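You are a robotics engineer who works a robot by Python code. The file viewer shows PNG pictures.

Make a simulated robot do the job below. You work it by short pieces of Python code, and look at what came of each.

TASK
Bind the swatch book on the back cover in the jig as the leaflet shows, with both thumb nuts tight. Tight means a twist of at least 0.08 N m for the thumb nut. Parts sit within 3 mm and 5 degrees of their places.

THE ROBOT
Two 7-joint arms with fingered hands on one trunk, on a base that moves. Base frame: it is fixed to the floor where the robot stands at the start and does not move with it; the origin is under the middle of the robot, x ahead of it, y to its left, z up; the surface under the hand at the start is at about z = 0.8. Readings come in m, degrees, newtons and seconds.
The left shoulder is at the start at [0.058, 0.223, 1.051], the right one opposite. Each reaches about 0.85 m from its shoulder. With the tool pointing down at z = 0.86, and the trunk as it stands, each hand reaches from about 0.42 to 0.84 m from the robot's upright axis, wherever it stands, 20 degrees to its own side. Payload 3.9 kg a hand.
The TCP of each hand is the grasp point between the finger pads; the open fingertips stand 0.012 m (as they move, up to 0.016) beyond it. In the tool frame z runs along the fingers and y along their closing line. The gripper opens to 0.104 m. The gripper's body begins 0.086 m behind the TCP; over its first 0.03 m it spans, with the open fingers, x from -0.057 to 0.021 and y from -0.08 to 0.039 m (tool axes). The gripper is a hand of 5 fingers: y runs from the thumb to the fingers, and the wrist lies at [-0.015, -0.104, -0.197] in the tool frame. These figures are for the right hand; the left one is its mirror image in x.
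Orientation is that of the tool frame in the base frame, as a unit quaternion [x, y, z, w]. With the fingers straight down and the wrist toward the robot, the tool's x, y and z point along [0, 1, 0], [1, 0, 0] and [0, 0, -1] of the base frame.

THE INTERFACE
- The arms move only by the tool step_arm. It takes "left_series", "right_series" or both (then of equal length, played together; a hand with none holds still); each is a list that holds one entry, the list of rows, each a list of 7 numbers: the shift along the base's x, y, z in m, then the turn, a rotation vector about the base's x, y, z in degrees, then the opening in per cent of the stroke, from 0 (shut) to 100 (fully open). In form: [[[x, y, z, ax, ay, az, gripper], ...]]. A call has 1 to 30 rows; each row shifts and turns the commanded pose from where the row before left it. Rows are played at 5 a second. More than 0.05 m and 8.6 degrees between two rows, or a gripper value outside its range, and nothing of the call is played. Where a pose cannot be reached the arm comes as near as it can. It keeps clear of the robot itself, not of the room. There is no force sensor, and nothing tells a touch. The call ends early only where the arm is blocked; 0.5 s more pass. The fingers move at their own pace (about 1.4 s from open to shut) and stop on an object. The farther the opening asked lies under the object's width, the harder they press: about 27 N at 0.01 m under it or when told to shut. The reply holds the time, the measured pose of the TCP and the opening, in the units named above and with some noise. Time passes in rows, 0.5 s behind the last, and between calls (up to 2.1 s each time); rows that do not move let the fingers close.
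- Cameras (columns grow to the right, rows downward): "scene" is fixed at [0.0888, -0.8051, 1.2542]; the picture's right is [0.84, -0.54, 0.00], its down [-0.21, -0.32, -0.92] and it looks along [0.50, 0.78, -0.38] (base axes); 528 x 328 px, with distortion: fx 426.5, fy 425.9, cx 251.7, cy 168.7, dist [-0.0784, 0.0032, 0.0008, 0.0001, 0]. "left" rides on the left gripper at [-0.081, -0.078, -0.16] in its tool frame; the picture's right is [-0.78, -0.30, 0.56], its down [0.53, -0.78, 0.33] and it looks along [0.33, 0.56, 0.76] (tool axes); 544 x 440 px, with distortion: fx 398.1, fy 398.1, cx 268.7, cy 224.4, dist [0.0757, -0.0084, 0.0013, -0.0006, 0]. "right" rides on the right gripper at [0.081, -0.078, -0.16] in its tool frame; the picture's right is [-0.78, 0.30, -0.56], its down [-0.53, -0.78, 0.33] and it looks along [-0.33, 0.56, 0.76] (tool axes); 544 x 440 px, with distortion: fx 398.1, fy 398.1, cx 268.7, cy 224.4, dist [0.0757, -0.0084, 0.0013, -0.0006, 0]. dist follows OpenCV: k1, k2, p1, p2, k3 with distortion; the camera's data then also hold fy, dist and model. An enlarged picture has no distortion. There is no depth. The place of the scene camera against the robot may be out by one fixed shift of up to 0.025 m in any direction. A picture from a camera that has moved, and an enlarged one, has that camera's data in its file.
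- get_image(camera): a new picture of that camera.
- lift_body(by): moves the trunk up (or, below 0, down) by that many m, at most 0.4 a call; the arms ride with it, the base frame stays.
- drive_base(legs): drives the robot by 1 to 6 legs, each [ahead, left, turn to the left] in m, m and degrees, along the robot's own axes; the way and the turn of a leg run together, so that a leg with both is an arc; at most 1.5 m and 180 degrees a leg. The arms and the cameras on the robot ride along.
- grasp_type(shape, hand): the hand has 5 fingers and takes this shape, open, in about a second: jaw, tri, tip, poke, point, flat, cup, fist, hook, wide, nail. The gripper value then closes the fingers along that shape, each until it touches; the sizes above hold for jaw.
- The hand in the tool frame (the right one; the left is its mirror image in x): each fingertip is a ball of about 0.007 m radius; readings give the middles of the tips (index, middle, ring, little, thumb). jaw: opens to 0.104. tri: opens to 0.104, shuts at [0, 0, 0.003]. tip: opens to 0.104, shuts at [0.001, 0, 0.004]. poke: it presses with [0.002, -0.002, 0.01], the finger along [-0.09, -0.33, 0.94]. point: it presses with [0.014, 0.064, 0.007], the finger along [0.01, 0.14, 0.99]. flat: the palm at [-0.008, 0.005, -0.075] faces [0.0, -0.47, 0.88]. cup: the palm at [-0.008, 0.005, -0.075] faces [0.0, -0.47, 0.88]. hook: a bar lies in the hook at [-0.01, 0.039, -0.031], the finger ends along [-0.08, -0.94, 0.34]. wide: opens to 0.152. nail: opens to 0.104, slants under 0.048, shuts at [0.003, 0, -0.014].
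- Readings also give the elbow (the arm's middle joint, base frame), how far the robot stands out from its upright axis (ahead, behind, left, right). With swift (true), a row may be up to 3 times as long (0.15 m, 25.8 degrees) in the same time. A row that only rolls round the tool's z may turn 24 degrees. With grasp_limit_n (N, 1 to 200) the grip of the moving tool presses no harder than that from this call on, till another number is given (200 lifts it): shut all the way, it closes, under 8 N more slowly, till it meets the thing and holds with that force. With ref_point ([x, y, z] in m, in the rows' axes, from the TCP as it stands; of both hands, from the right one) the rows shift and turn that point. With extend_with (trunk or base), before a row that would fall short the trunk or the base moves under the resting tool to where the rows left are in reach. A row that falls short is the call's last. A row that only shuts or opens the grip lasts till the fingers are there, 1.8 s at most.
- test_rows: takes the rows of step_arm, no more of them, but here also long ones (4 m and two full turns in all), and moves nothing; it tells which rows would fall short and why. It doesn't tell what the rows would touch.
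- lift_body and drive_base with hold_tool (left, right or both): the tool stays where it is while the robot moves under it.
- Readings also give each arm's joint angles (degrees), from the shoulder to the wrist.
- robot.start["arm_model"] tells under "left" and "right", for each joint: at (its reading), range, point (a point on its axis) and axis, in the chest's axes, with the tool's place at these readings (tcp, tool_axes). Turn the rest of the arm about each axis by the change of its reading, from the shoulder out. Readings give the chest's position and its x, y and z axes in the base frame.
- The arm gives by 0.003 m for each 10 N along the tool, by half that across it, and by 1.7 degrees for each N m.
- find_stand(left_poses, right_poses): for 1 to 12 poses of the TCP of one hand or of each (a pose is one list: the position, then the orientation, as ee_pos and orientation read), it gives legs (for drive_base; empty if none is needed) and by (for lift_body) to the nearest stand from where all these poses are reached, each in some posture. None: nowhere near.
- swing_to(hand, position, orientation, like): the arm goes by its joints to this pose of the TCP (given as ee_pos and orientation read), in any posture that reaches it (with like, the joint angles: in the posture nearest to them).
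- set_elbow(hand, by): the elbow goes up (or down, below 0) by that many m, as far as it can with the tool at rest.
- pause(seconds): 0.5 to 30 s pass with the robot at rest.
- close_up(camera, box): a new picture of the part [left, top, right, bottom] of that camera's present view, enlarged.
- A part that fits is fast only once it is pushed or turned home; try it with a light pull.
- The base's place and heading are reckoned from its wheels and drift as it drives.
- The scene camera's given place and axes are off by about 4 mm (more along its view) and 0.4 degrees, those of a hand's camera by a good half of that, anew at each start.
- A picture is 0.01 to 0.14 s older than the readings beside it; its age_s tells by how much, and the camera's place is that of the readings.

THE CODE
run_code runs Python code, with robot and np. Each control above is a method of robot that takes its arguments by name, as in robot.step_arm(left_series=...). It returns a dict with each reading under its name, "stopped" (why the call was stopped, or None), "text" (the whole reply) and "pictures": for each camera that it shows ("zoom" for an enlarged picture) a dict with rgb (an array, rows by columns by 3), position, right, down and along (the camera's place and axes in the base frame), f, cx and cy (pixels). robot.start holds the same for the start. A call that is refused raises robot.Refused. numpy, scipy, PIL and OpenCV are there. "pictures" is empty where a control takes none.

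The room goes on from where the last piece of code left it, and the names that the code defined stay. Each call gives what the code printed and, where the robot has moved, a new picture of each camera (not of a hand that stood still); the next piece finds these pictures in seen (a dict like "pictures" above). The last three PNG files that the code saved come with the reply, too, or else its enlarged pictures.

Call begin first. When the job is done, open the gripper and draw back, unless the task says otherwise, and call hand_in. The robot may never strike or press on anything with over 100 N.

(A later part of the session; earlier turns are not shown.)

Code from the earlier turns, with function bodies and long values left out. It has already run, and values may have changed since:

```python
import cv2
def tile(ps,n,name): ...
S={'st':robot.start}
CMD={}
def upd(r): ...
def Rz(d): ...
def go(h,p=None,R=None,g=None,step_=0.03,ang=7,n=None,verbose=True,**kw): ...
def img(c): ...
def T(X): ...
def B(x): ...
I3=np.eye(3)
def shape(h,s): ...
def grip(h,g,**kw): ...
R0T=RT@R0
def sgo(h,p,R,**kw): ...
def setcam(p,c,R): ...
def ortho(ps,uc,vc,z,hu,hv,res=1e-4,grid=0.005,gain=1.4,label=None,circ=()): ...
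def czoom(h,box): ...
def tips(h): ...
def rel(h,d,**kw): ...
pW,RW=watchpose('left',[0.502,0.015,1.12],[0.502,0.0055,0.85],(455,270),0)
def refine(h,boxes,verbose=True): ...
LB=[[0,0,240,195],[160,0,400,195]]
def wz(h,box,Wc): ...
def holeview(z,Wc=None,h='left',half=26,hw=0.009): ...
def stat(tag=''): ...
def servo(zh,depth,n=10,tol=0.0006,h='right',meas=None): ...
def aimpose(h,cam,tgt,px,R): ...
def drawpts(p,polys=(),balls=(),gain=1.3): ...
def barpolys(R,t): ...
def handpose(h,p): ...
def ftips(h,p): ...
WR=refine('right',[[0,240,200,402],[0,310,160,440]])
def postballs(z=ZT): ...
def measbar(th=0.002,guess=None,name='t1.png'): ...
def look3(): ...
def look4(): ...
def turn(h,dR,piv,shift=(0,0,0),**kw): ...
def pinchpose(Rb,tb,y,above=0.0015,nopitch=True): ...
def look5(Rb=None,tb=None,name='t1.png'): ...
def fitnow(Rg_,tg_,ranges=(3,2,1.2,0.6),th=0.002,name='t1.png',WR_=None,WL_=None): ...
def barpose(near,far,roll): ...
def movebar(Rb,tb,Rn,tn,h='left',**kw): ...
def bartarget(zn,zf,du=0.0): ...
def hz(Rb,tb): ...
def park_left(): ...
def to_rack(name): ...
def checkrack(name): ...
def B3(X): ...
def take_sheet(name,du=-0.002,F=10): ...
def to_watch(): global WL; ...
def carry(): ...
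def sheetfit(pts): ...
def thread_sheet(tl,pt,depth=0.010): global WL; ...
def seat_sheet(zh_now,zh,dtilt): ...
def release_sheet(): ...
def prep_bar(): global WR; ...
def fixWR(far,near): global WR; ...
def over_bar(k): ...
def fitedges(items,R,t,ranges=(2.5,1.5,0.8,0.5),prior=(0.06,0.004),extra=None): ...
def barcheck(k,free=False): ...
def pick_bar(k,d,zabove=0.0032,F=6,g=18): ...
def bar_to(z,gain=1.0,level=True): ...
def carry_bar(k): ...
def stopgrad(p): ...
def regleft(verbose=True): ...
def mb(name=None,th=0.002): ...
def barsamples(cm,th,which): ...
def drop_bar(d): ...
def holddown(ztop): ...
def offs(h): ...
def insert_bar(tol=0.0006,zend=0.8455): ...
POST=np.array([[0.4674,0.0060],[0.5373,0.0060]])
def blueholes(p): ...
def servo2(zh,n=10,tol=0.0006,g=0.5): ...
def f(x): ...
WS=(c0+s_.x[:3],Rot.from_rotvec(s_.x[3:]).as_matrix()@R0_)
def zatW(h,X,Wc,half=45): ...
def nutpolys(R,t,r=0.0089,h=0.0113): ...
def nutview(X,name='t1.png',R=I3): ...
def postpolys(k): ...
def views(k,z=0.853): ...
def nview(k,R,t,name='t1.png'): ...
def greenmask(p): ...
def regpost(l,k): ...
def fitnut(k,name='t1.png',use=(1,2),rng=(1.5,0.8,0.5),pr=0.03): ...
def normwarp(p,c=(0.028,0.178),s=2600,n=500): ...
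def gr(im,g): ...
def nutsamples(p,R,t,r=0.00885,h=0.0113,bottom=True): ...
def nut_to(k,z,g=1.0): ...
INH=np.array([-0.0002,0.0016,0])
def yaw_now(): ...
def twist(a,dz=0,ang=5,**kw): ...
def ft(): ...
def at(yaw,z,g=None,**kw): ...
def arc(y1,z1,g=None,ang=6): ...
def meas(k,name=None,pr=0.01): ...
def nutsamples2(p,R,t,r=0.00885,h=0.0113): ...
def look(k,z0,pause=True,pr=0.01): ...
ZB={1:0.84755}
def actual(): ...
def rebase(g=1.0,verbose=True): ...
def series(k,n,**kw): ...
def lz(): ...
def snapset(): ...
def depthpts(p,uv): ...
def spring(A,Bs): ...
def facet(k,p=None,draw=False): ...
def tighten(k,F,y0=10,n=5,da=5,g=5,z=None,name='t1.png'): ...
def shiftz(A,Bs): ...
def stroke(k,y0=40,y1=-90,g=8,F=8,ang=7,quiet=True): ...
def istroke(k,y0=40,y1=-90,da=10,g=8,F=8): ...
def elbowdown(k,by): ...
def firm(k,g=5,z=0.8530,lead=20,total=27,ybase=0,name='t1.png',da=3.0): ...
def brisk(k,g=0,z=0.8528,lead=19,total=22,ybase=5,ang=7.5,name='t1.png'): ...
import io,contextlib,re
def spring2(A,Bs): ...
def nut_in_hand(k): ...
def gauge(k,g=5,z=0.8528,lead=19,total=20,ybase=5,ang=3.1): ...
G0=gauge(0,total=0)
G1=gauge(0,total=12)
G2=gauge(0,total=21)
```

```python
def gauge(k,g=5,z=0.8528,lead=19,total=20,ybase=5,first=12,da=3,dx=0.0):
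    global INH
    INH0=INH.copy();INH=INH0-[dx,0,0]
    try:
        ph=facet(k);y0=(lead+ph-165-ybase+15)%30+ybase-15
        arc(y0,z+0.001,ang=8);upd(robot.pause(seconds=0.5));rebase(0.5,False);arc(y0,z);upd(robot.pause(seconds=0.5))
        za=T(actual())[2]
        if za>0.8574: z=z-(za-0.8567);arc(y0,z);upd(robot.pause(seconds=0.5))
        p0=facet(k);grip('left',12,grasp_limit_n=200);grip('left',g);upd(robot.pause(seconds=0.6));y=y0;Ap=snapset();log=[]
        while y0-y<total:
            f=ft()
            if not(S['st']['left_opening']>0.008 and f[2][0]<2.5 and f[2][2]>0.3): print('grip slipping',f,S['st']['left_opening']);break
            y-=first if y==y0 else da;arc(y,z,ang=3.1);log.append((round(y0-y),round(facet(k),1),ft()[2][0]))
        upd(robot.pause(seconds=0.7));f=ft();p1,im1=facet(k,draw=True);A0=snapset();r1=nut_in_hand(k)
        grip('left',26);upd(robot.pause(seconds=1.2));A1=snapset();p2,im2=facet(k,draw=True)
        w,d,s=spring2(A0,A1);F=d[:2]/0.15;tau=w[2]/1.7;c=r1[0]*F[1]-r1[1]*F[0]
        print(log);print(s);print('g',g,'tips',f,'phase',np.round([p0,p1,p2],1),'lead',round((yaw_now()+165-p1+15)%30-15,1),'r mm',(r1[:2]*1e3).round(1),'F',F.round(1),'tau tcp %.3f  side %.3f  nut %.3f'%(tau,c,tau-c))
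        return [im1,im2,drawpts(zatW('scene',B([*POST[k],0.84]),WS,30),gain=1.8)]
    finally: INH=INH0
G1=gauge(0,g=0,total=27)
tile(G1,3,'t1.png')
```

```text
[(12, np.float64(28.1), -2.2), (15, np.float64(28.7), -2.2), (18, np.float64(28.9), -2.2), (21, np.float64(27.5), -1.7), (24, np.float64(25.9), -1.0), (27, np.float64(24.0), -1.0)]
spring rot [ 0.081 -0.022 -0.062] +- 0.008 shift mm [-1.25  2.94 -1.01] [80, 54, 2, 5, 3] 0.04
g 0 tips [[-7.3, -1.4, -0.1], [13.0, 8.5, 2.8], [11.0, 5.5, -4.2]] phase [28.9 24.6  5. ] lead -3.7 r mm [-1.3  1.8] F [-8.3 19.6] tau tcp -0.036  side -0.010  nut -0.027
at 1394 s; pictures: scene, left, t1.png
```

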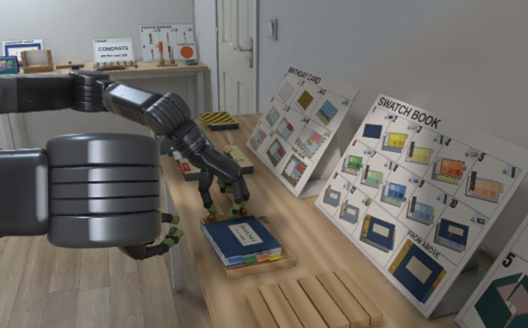

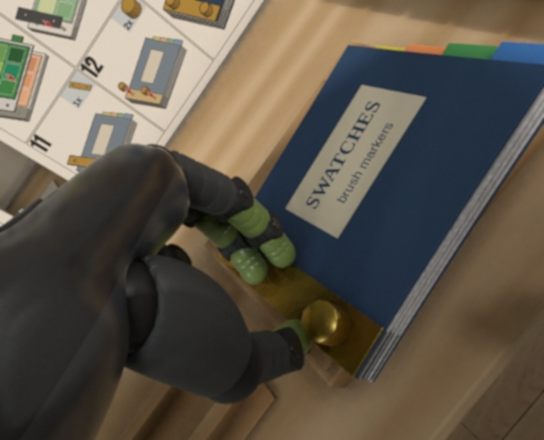

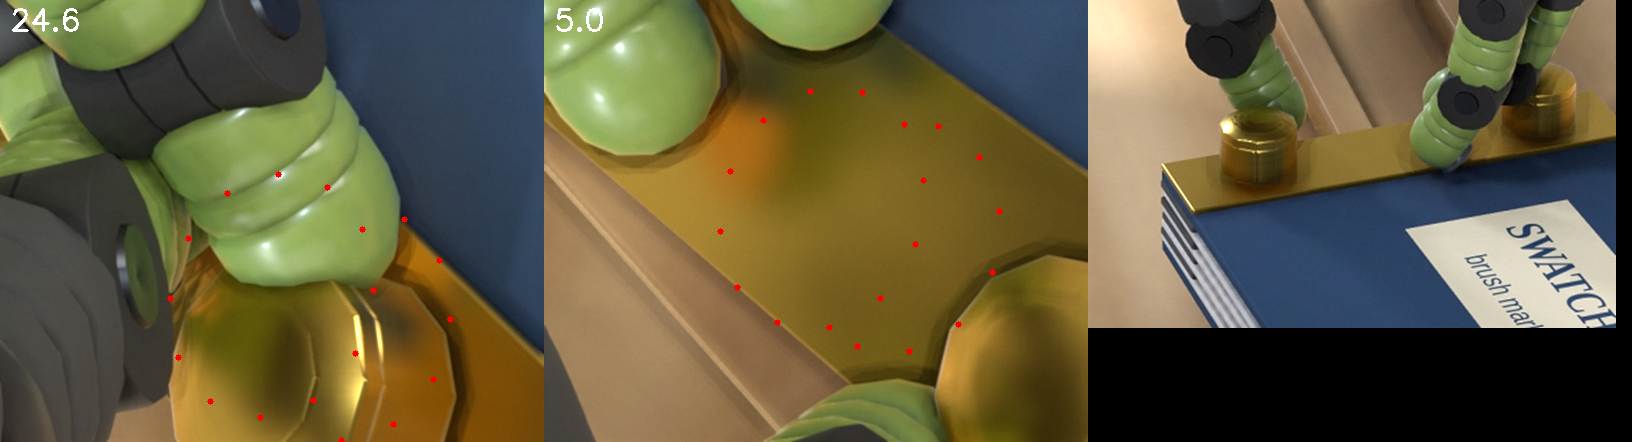

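```python
rel('left',[0,0,0.012],step_=0.003,verbose=False)
rel('left',[0,0,0.05],step_=0.01,verbose=False);upd(robot.pause(seconds=0.5));rebase(1.0)
sgo('left',pW,RW);upd(robot.pause(seconds=0.5));WL=refine('left',LB)
tile([drawpts(setcam(img('right'),*WR),gain=1.5),drawpts(wz('right',[150,230,300,352],WR),gain=1.6),drawpts(wz('right',[40,90,190,211],WR),gain=1.6),drawpts(wz('scene',[190,195,310,280],WS),gain=1.6),drawpts(wz('left',[350,170,544,440],WL),gain=1.6)],3,'t1.png')
```

```text
rebase [-0.3  0.4  0.2] elbow z 1.0933
left at [ 0.5334 -0.056   0.9425] err [ 0.0003 -0.0008  0.0032] [-0.   0.1 -0. ] open 0.0266 q [96.1, 31.1, -80.9, 70.4, 77.5, -81.3, 39.8]
refine left 116 [-0.27  0.21 -0.05] [ 0.012 -0.011  0.009] 0.25
at 1400 s; pictures: scene, left, t1.png
```

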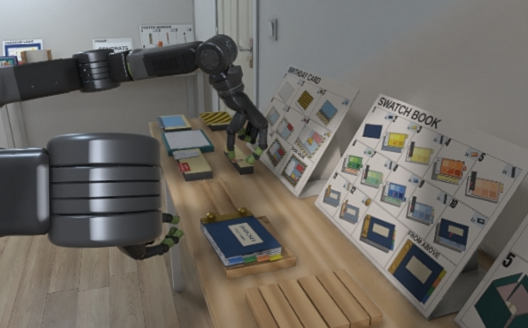

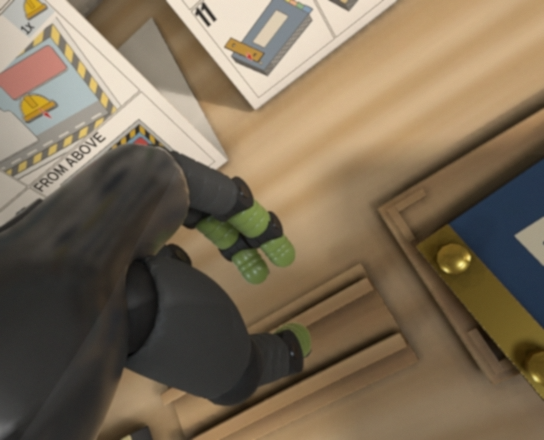

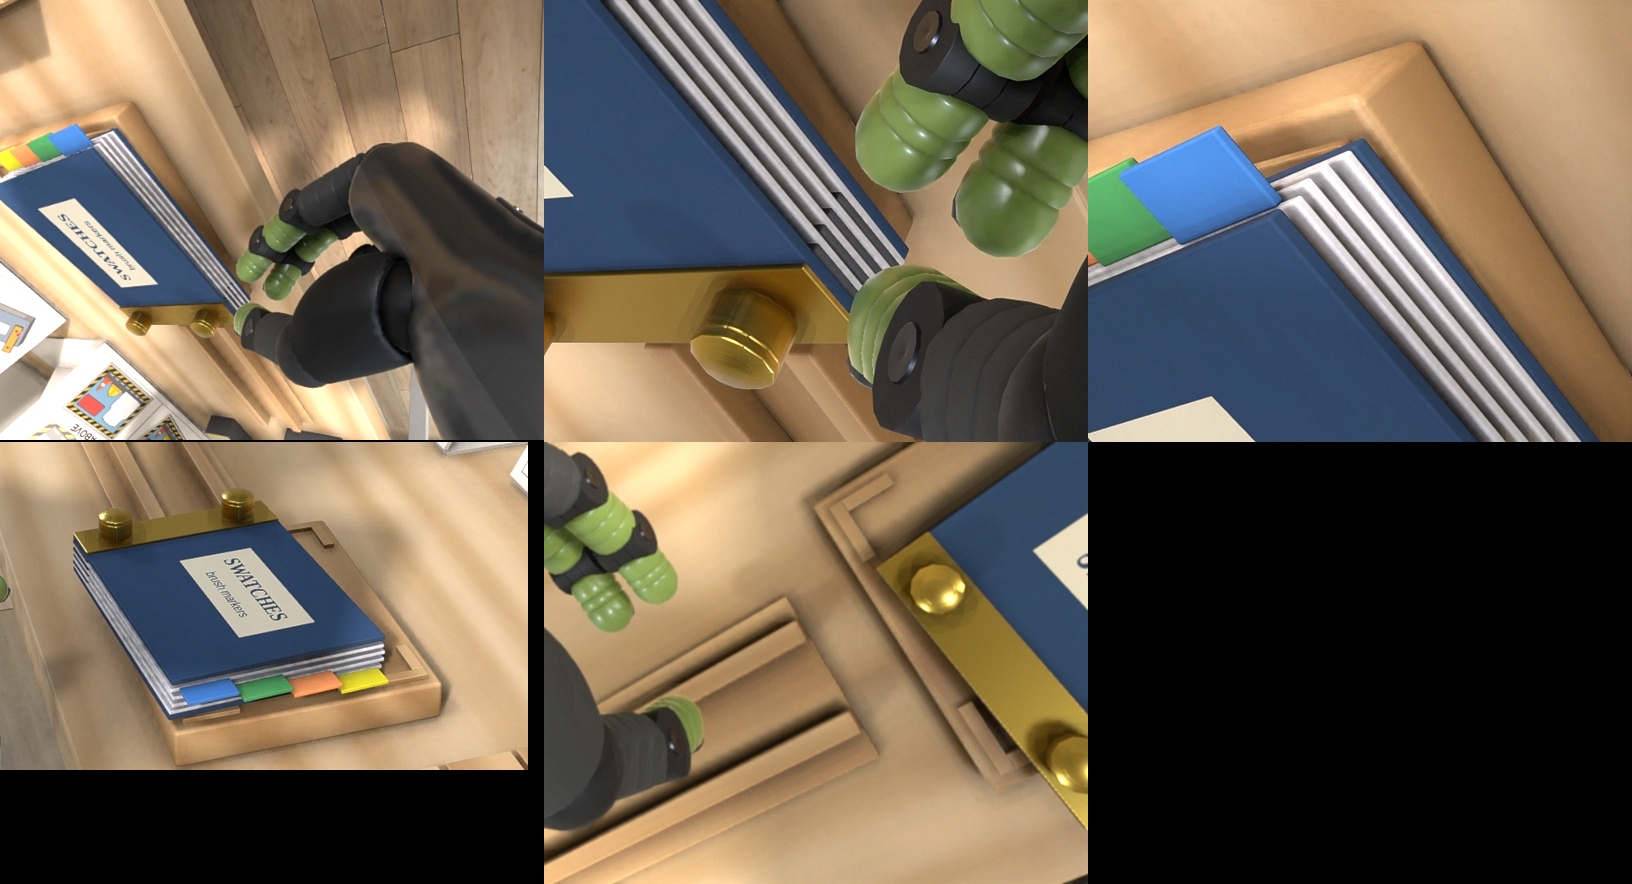

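```python
pT=pW+B([-0.02,-0.085,0.05])
sgo('left',pT,RW);upd(robot.pause(seconds=0.5))
print(LB)
WT=refine('left',LB)
f_=setcam(img('left'),*WT)
zs=[wz('left',b,WT) for b in ([260,60,440,206],[364,60,544,206],[260,190,440,336],[364,190,544,336],[300,294,480,440])]
o1=ortho(zs+[f_],0.495,-0.058,0.8435,0.085,0.105,res=2e-4,grid=0.01);o2=ortho(zs+[f_],0.495,-0.058,0.822,0.085,0.105,res=2e-4,grid=0.01)
tile([o1],1,'t1.png');tile([o2],1,'t2.png')
```

```text
left at [ 0.4936 -0.1315  0.992 ] err [0.0018 0.0007 0.0027] [ 0.1 -0.1  0.1] open 0.0266 q [101.6, 22.4, -80.8, 71.3, 78.7, -86.9, 49.4]
[[0, 0, 240, 195], [160, 0, 400, 195]]
refine left 305 [-1.06  0.56  0.23] [-0.086  0.022 -0.077] 0.2
at 1401 s; pictures: scene, left, t1.png, t2.png
```

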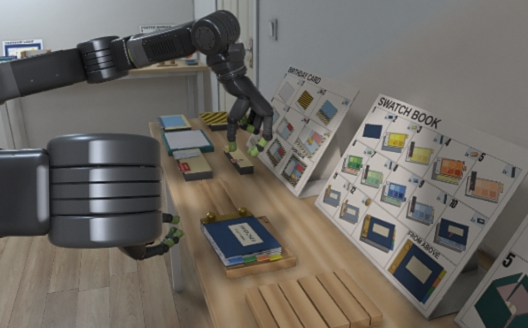

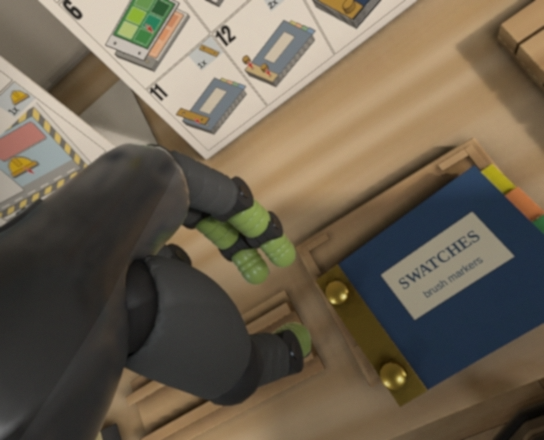

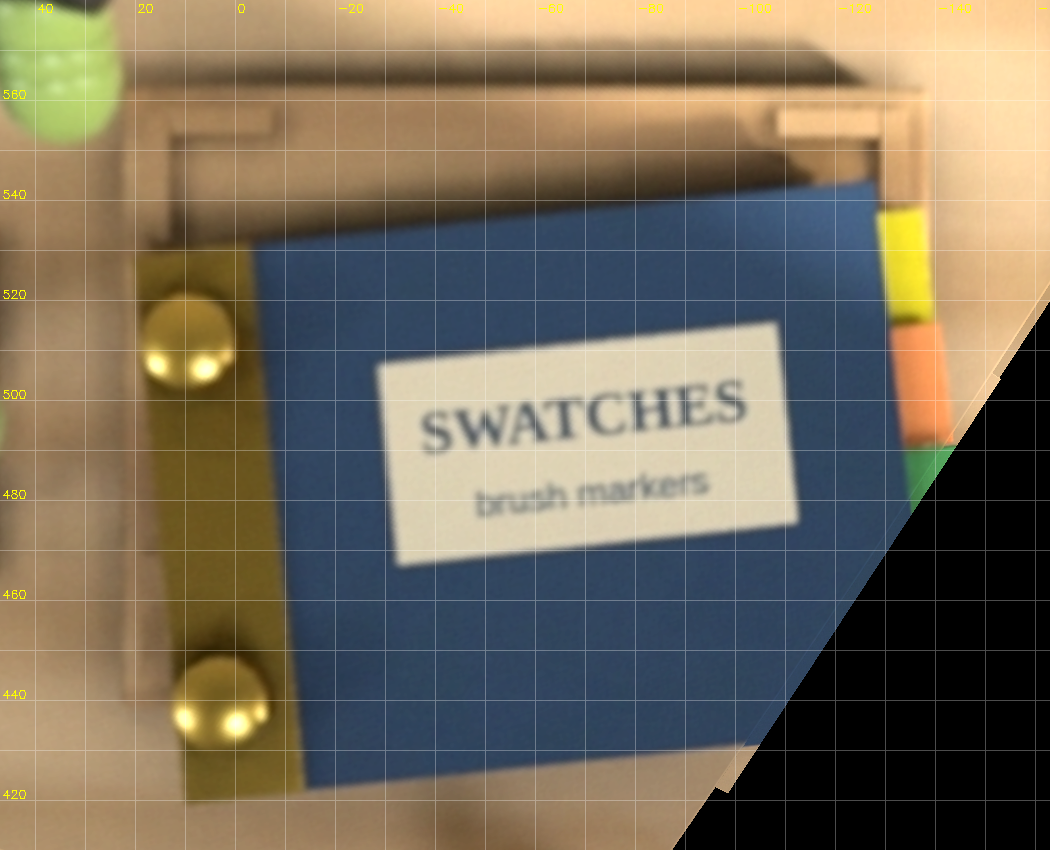

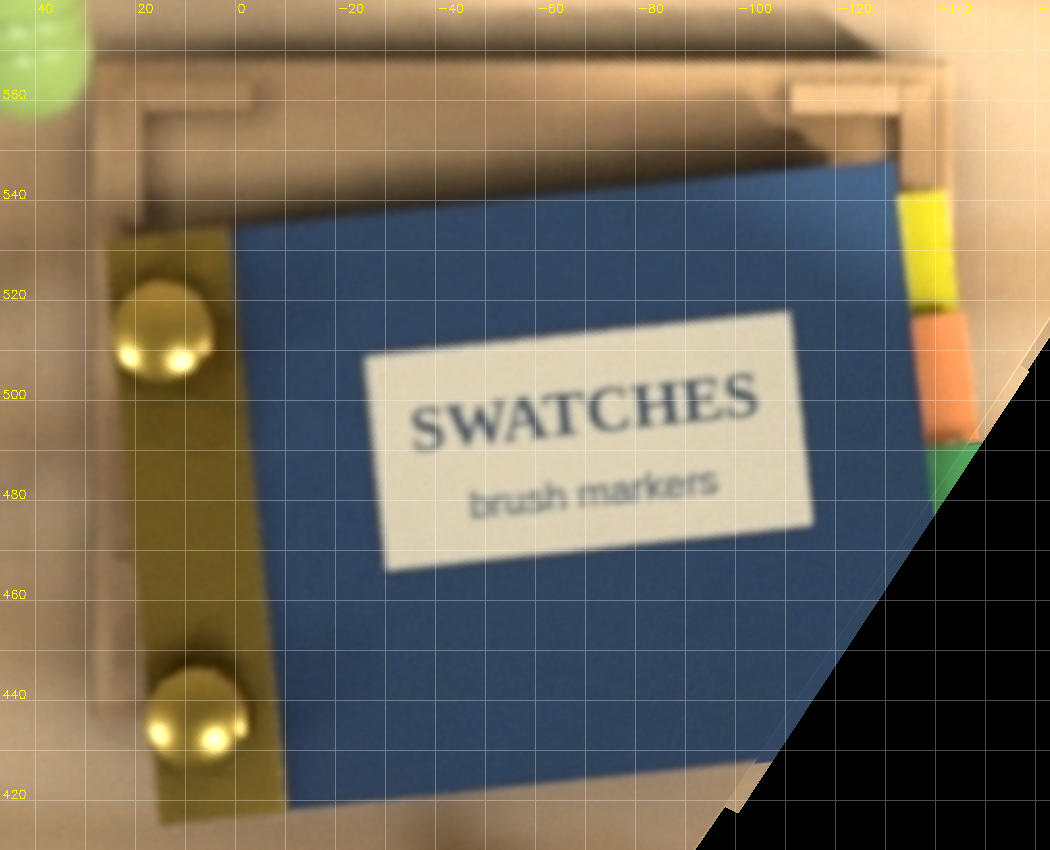

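```python
p_,R_=CMD['right'];sgo('right',p_+B([-0.04,-0.01,0.0]),R_)
shape('left','wide')
def ft5(): return (np.array(S['st']['left_fingertips'])*1e3).round(1).tolist()
print(S['st']['left_opening'],ft5())
for g in (86,72):
    grip('left',g,grasp_limit_n=6);upd(robot.pause(seconds=0.8));print(g,S['st']['left_opening'],ft5())
grip('left',87)
sgo('left',B([0.4803,-0.052,0.95]),Rz(5.4)@R0T)
go('left',B([0.4803,-0.052,0.875]),Rz(5.4)@R0T,step_=0.015);upd(robot.pause(seconds=0.5));print(T(actual()),tips('left').round(4).tolist(),S['st']['left_opening'])
tile([drawpts(wz('scene',[170,150,330,280],WS),gain=1.6)],1,'t1.png')
```

```text
right at [ 0.2899 -0.1517  0.8761] err [ 0.0008  0.0018 -0.0002] [-0.3 -0.4 -0.2] open 0.0084 q [96.7, 18.1, -115.9, 134.8, 25.3, -80.6, -80.0]
0.1501 [[-6.1, 81.4, -14.4], [11.4, 80.6, -11.2], [26.8, 75.0, -10.6], [47.2, 70.5, -30.2], [0.5, -81.6, -12.6]]
86 0.1299 [[-5.7, 71.9, -4.8], [11.2, 73.5, -3.9], [27.1, 73.6, -8.3], [43.0, 68.9, -29.4], [-0.4, -73.1, -5.7]]
72 0.1104 [[-6.1, 60.3, 0.8], [11.1, 61.9, 3.2], [26.8, 62.0, -1.8], [43.0, 57.7, -20.3], [-0.3, -62.6, 0.1]]
left at [ 0.4527 -0.174   0.9528] err [0.0022 0.0005 0.0028] [ 0.2 -0.4  0. ] open 0.1311 q [100.7, 21.3, -89.1, 93.5, 58.1, -84.9, 78.8]
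left at [ 0.4526 -0.1737  0.8784] err [0.0021 0.0008 0.0034] [ 0.2 -0.4 -0.1] open 0.1311 q [93.7, 21.2, -93.4, 93.4, 50.8, -79.8, 82.7]
[ 0.4819 -0.0503  0.8787] [[0.5551, -0.0501, 0.8847], [0.553, -0.0325, 0.8831], [0.5541, -0.0165, 0.8875], [0.548, -0.0007, 0.9093], [0.4095, -0.0576, 0.8849]] 0.1311
at 1412 s; pictures: scene, right, left, t1.png
```

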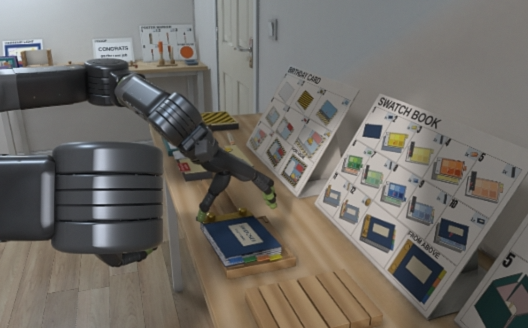

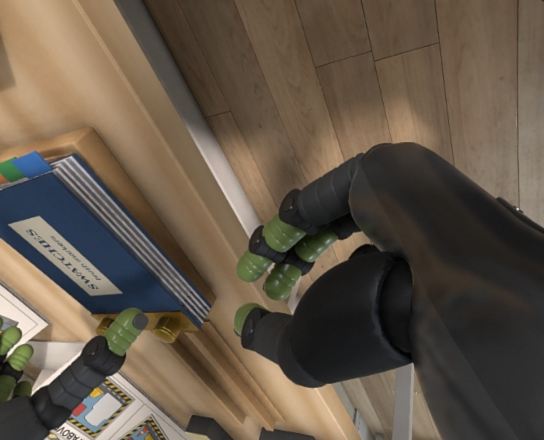

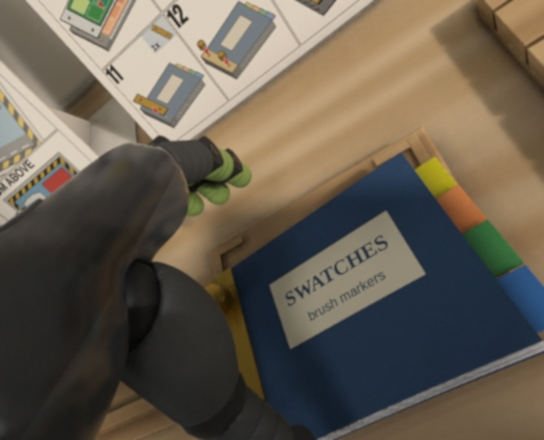

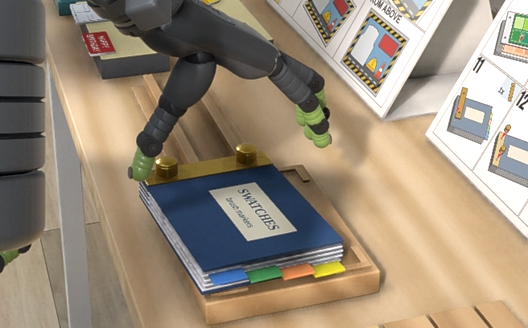

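```python
go('left',B([0.4792,-0.0535,0.8360]),Rz(5.4)@R0T,step_=0.008);upd(robot.pause(seconds=0.5));print(T(actual()))
i1=drawpts(wz('scene',[180,175,310,280],WS),gain=1.6)
grip('left',78,grasp_limit_n=6);grip('left',68);upd(robot.pause(seconds=1.0));print(S['st']['left_opening'],ft5(),T(actual()))
tile([i1,drawpts(wz('scene',[180,175,310,280],WS),gain=1.6),drawpts(czoom('right',[40,130,260,370]),gain=1.6)],3,'t1.png')
```

```text
left at [ 0.4483 -0.1738  0.8395] err [-0.0007  0.0019  0.0035] [ 0.2 -0.4  0.2] open 0.1311 q [90.8, 20.7, -96.2, 92.9, 47.3, -77.1, 85.4]
[ 0.4778 -0.0517  0.8398]
0.102 [[-5.6, 59.0, 2.4], [11.4, 59.0, 2.4], [27.0, 60.8, -0.8], [43.0, 50.5, -15.5], [0.0, -59.2, 2.2]] [ 0.4795 -0.0526  0.8417]
at 1417 s; pictures: scene, left, t1.png
```

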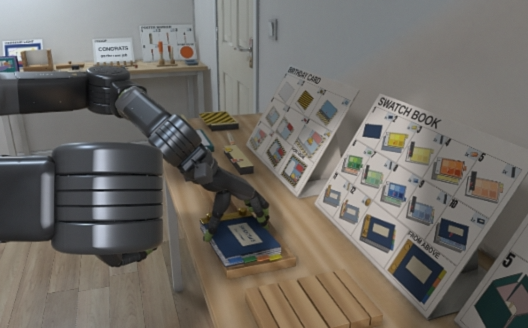

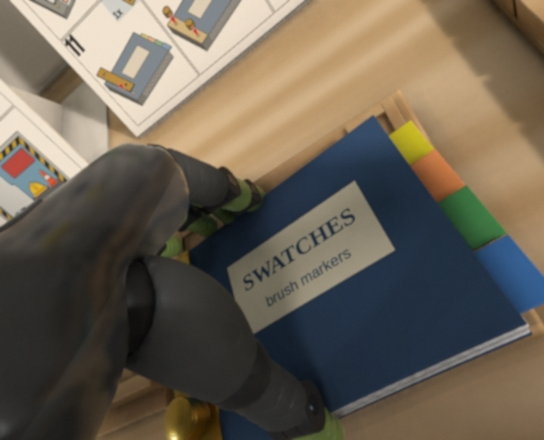

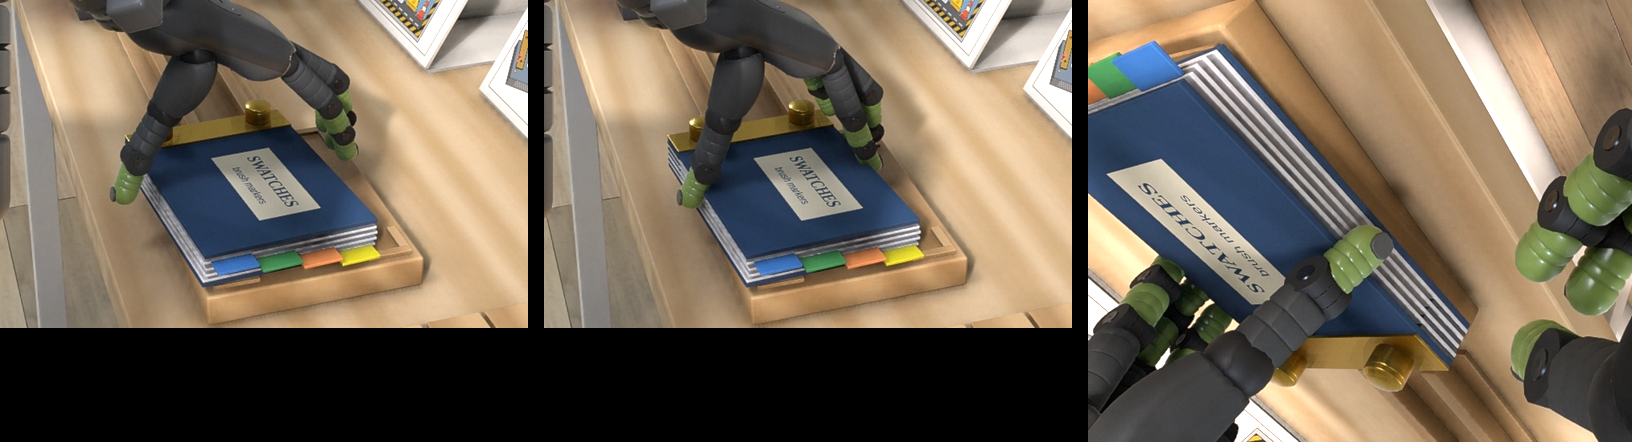

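```python
grip('left',78);rel('left',[0.0008,0,-0.004],step_=0.002,verbose=False);upd(robot.pause(seconds=0.5));print(T(actual()))
grip('left',70,grasp_limit_n=6);upd(robot.pause(seconds=1.0));print(S['st']['left_opening'],ft5(),T(actual()))
def bookview(name='t1.png'):
    Wc=refine('left',LB,verbose=False);f_=setcam(img('left'),*Wc);zs=[wz('left',b,Wc) for b in ([300,70,480,216],[364,200,544,346],[200,170,400,332],[300,290,480,436])]
    o1=ortho([f_]+zs,0.495,-0.062,0.8435,0.08,0.095,res=2e-4,grid=0.01)
    tile([o1],1,name);return Wc
Wc=bookview()
tile([drawpts(wz('scene',[180,175,310,280],WS),gain=1.6),drawpts(czoom('right',[40,130,260,370]),gain=1.6)],2,'t2.png')
```

```text
[ 0.4813 -0.0532  0.8361]
0.1063 [[-6.0, 62.5, 0.8], [11.0, 61.5, 3.0], [26.7, 62.1, -0.9], [43.0, 53.5, -17.8], [0.1, -61.7, 0.6]] [ 0.4816 -0.0517  0.8367]
at 1422 s; pictures: scene, left, t1.png, t2.png
```

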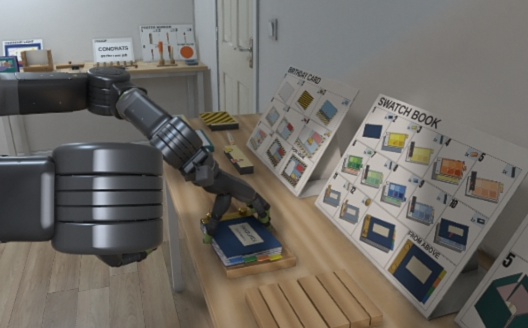

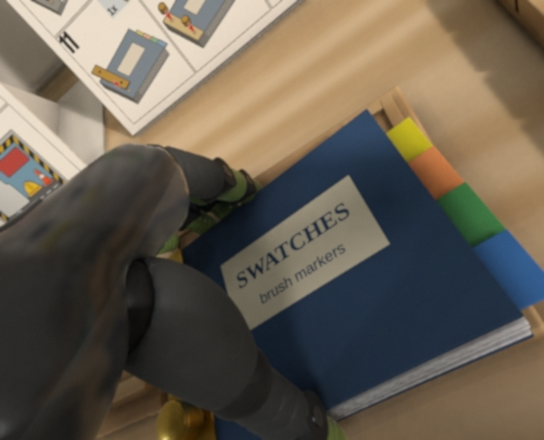

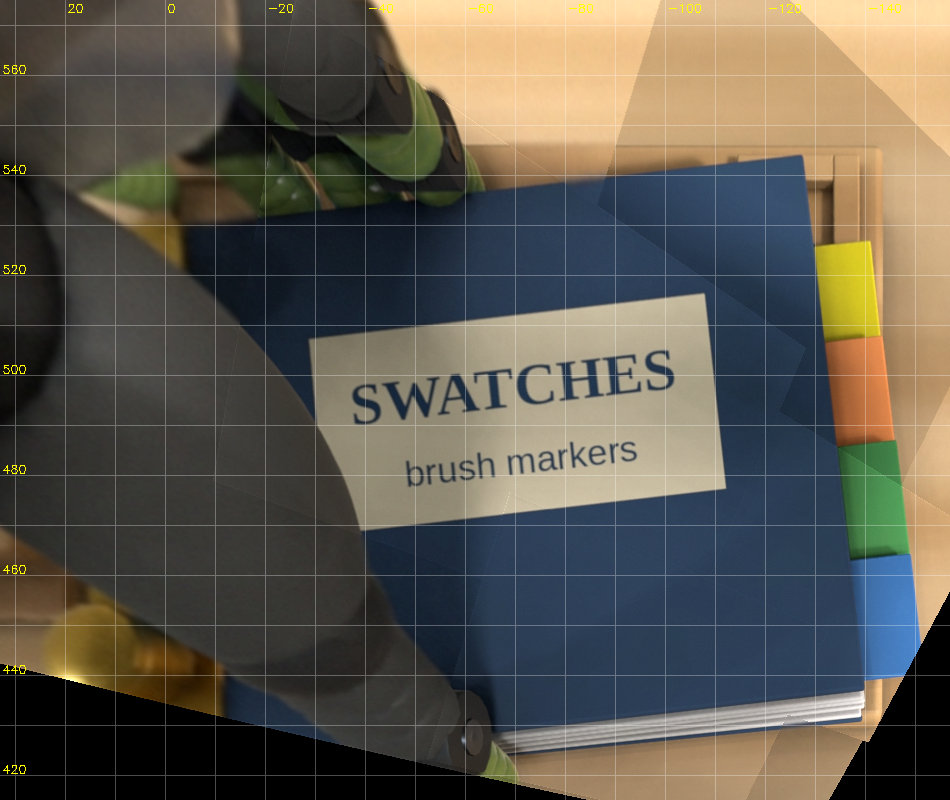

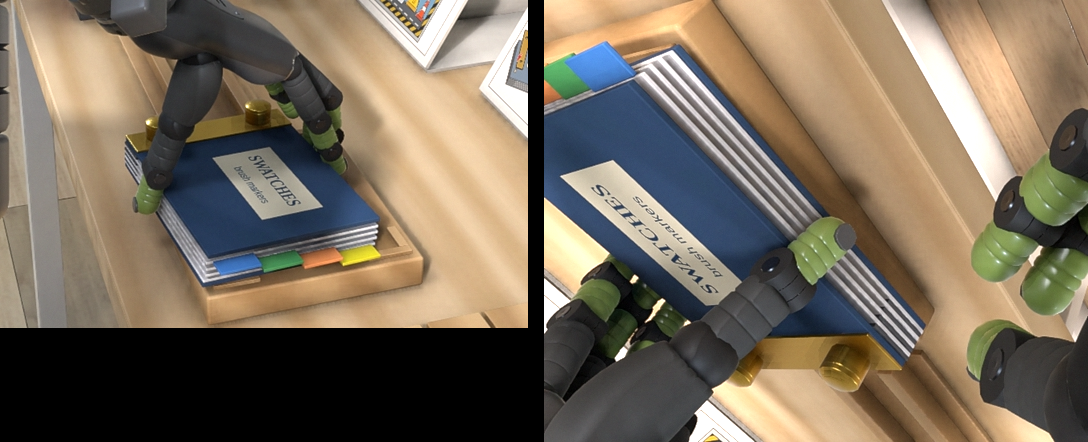

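```python
grip('left',67,grasp_limit_n=6);upd(robot.pause(seconds=1.0));print(S['st']['left_opening'],ft5(),T(actual()))
WR_old=WR
WR=refine('right',[[0,260,150,381],[0,319,150,440],[100,319,250,440]])
NP={0:np.array([0.4393,0.0012,0.8468]),1:np.array([0.5090,0.0078,0.8452])}
def bookpose(name='t1.png',shift=None):
    ims=[]
    for k in (0,1):
        R,t=I3,B(NP[k]);X=t+[0,0,0.005];v=[zatW('right',X,WR,30),zatW('scene',X,WS,16)]
        for rg in (2.0,1.2,0.6,0.4):
            R,t,e=fitedges([(x,nutsamples2(x,R,t)) for x in v],R,t,ranges=(rg,),prior=(0.01,np.array([0.003,0.003,0.0012])))
        NP[k]=T(t);ims+=[drawpts(x,nutpolys(R,t),gain=1.7) for x in v];print(k,e,NP[k].round(4))
    d=NP[1]-NP[0];print('yaw',np.degrees(np.arctan2(d[1],d[0])).round(2),'dist',np.linalg.norm(d).round(4))
    tile(ims,2,name)
bookpose()
```

```text
0.1069 [[-6.0, 62.5, 0.8], [11.9, 59.8, 4.3], [26.5, 62.4, -0.5], [43.7, 54.6, -18.1], [-0.1, -60.7, 1.5]] [ 0.4812 -0.0525  0.8358]
refine right 16 [0.13 0.26 0.88] [-0.001 -0.019  0.009] 0.17
0 (86, 0.076) [ 0.4407 -0.0008  0.8469]
1 (75, 0.136) [0.5104 0.0071 0.8437]
yaw 6.43 dist 0.0702
at 1424 s; pictures: scene, t1.png
```

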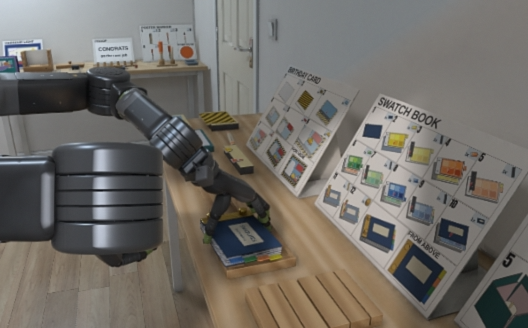

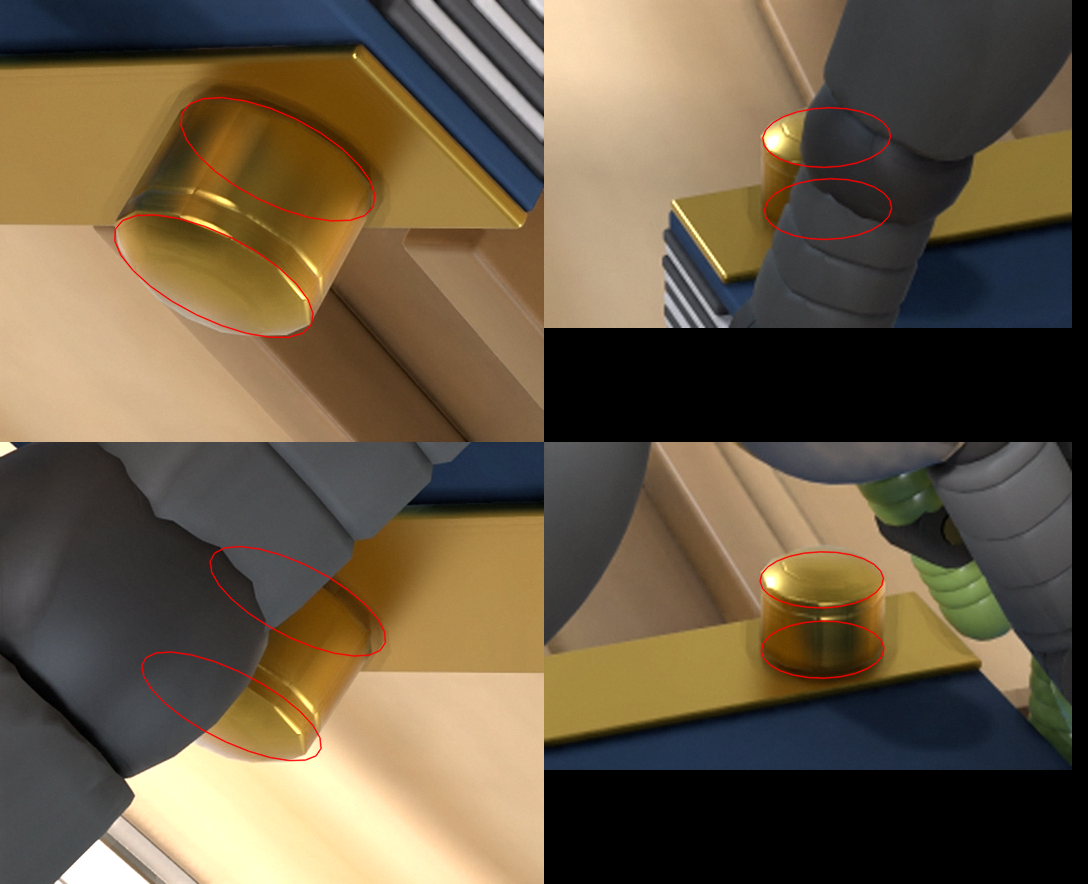

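```python
rel('left',[0,-0.0052,0],n=6,verbose=False);upd(robot.pause(seconds=0.5));print(T(actual()),ft5())
for k in (0,1): NP[k][1]-=0.0045
bookpose('t2.png')
tile([drawpts(wz('scene',[180,175,310,280],WS),gain=1.6),drawpts(wz('right',[40,110,150,200],WR),gain=1.6),drawpts(czoom('left',[340,70,460,167]),gain=1.6)],3,'t1.png')
```

```text
[ 0.4811 -0.0565  0.838 ] [[-5.6, 60.4, 1.6], [11.8, 59.7, 3.2], [28.7, 61.8, -0.7], [43.3, 54.3, -17.6], [-0.4, -59.2, 1.0]]
0 (89, 0.161) [ 0.4412 -0.0024  0.8468]
1 (91, 0.136) [0.5104 0.0042 0.8447]
yaw 5.39 dist 0.0695
at 1426 s; pictures: scene, left, t2.png, t1.png
```

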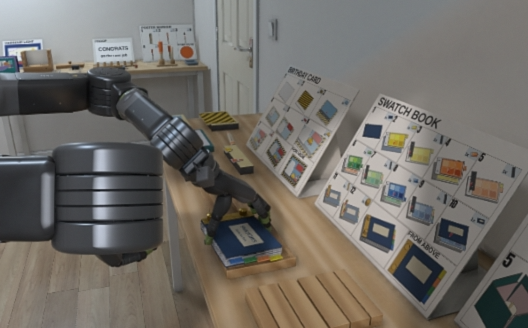

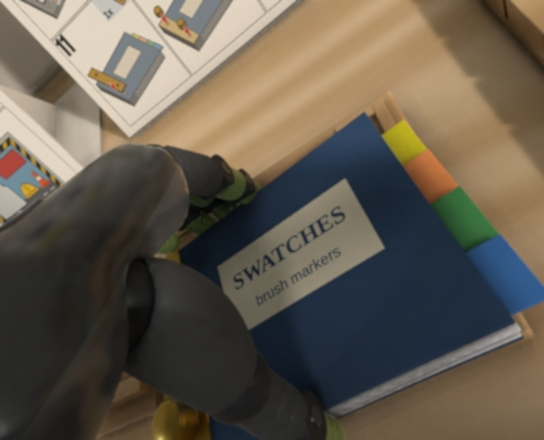

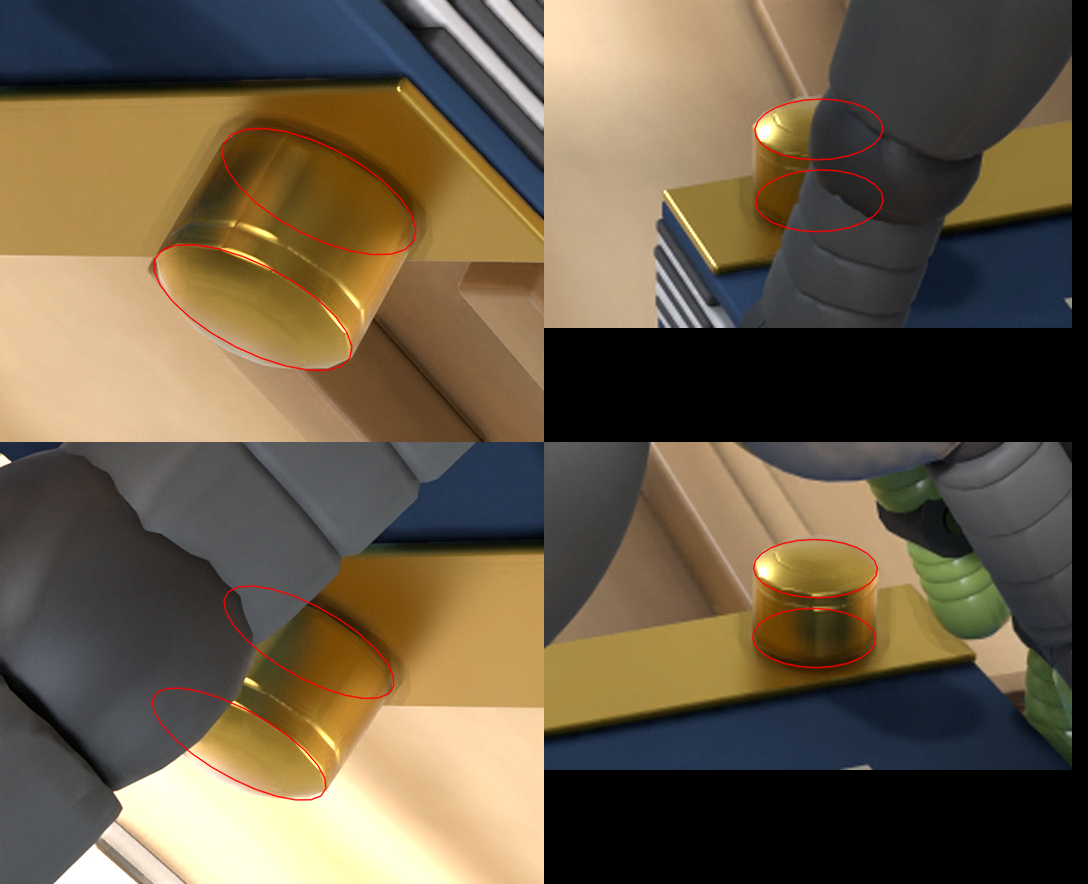

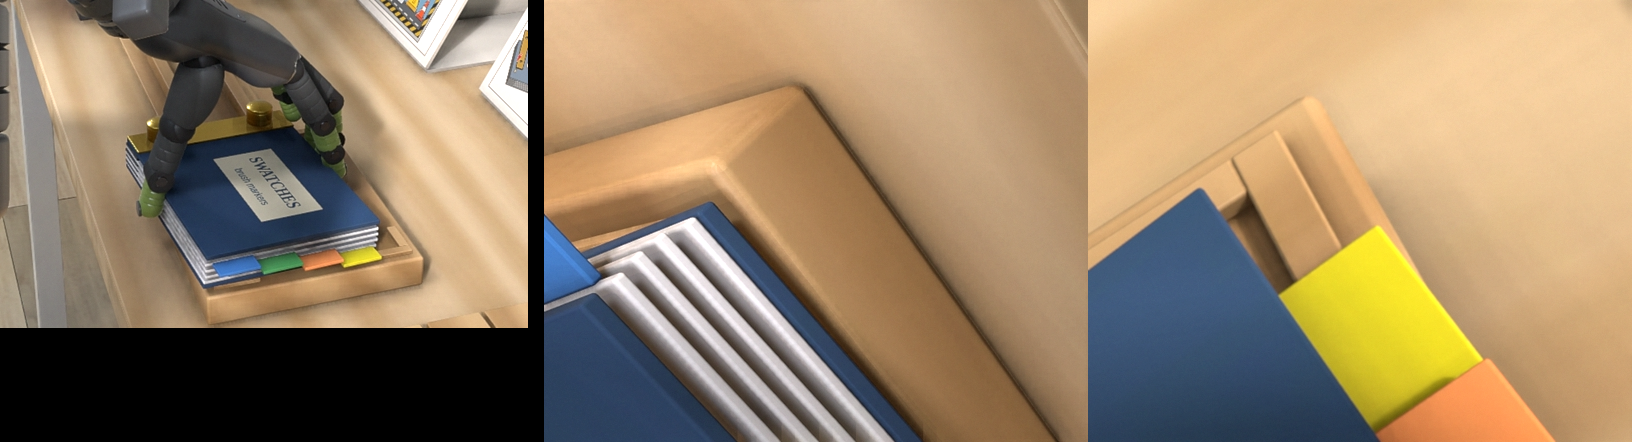

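```python
rel('left',[0,-0.003,-0.0005],n=4,verbose=False);upd(robot.pause(seconds=0.5));print(T(actual()),ft5())
for k in (0,1): NP[k][1]-=0.002
bookpose('t2.png')
def bturn(a,piv,shift,n=6):
    turn('left',Rz(a),[*piv,0.83],[*shift,0],n=n,verbose=False);upd(robot.pause(seconds=0.5));print(T(actual()),ft5(),S['st']['left_opening'])
    Rr=Rz(a)[:2,:2]
    for k in (0,1): NP[k][:2]=np.array(piv)+Rr@(NP[k][:2]-piv)+shift
    bookpose('t2.png')
if NP[1][1]<0.003: bturn(-3,[0.544,-0.132],[0,0])
tile([drawpts(wz('scene',[180,175,310,280],WS),gain=1.6),drawpts(wz('right',[40,110,150,200],WR),gain=1.6),drawpts(czoom('left',[340,70,460,167]),gain=1.6)],3,'t1.png')
```

```text
[ 0.4811 -0.0593  0.8372] [[-6.1, 60.6, 1.9], [10.7, 58.7, 3.8], [28.7, 61.8, -0.7], [43.2, 53.1, -17.1], [1.1, -61.3, 1.2]]
0 (94, 0.157) [ 0.4411 -0.0027  0.8469]
1 (102, 0.144) [0.5104 0.0039 0.8447]
yaw 5.47 dist 0.0696
at 1428 s; pictures: scene, t2.png, t1.png
```

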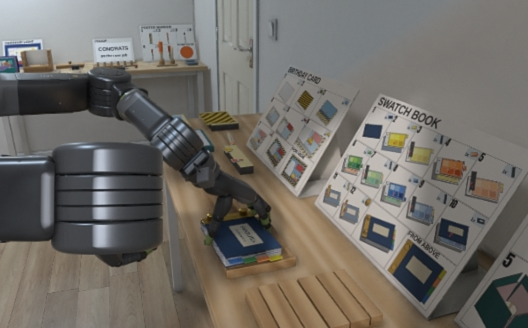

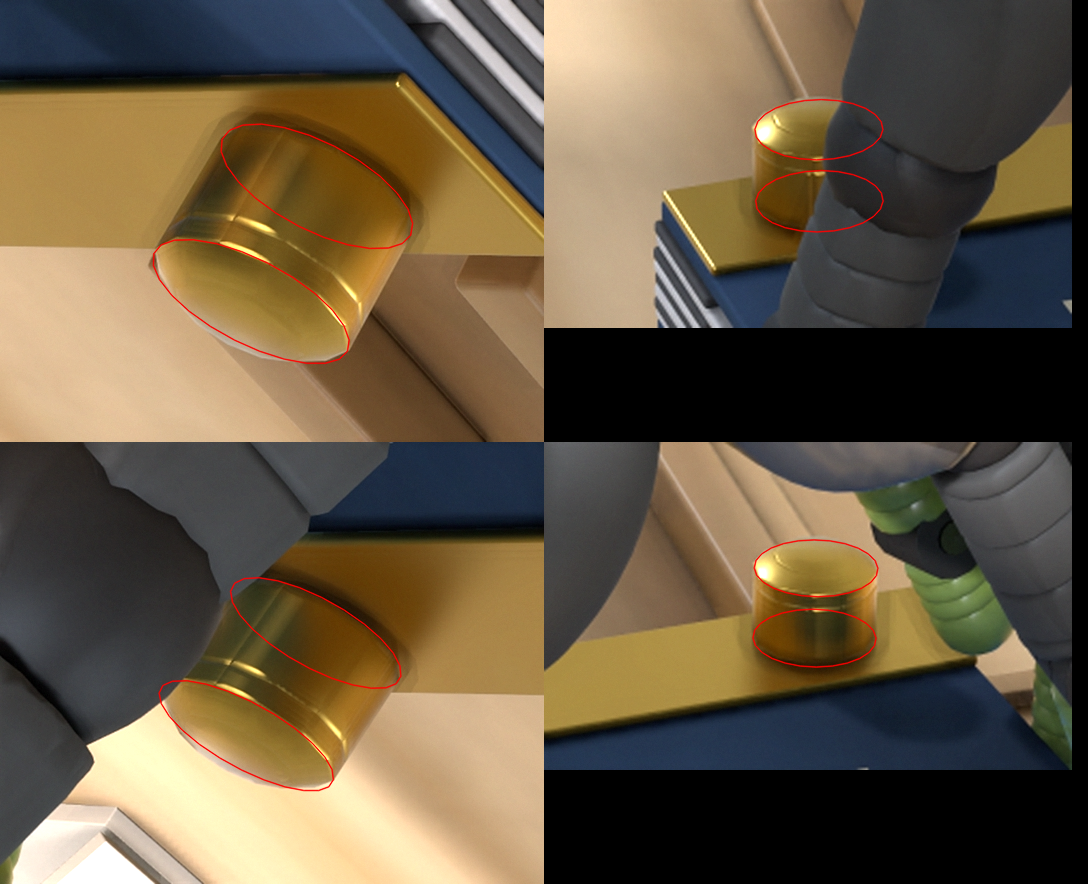

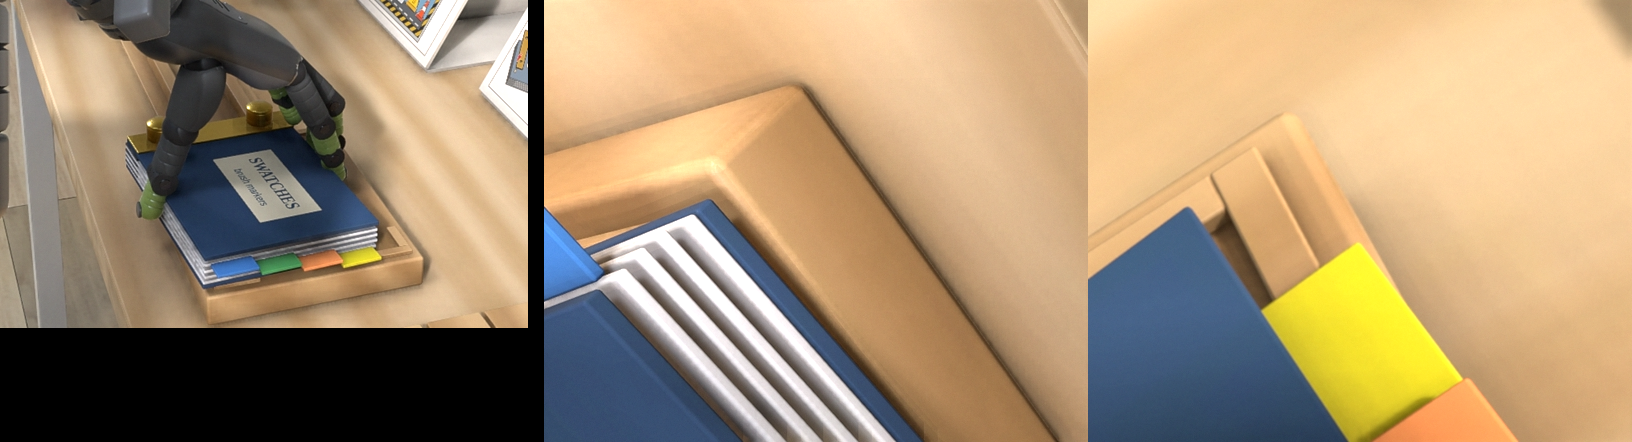

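```python
bturn(-3,[0.535,-0.1328],[0,0])
tile([drawpts(wz('scene',[180,175,310,280],WS),gain=1.6),drawpts(wz('right',[40,110,150,200],WR),gain=1.6),drawpts(czoom('left',[340,70,460,167]),gain=1.6)],3,'t1.png')
```

```text
[ 0.4844 -0.0592  0.8362] [[-6.1, 60.6, 1.9], [10.8, 58.3, 3.8], [28.7, 61.8, -0.7], [43.2, 53.1, -17.1], [-0.5, -62.3, 1.0]] 0.1041
0 (92, 0.152) [ 0.445  -0.0011  0.8467]
1 (68, 0.121) [0.5172 0.0053 0.8434]
yaw 5.06 dist 0.0726
at 1430 s; pictures: scene, left, t2.png, t1.png
```

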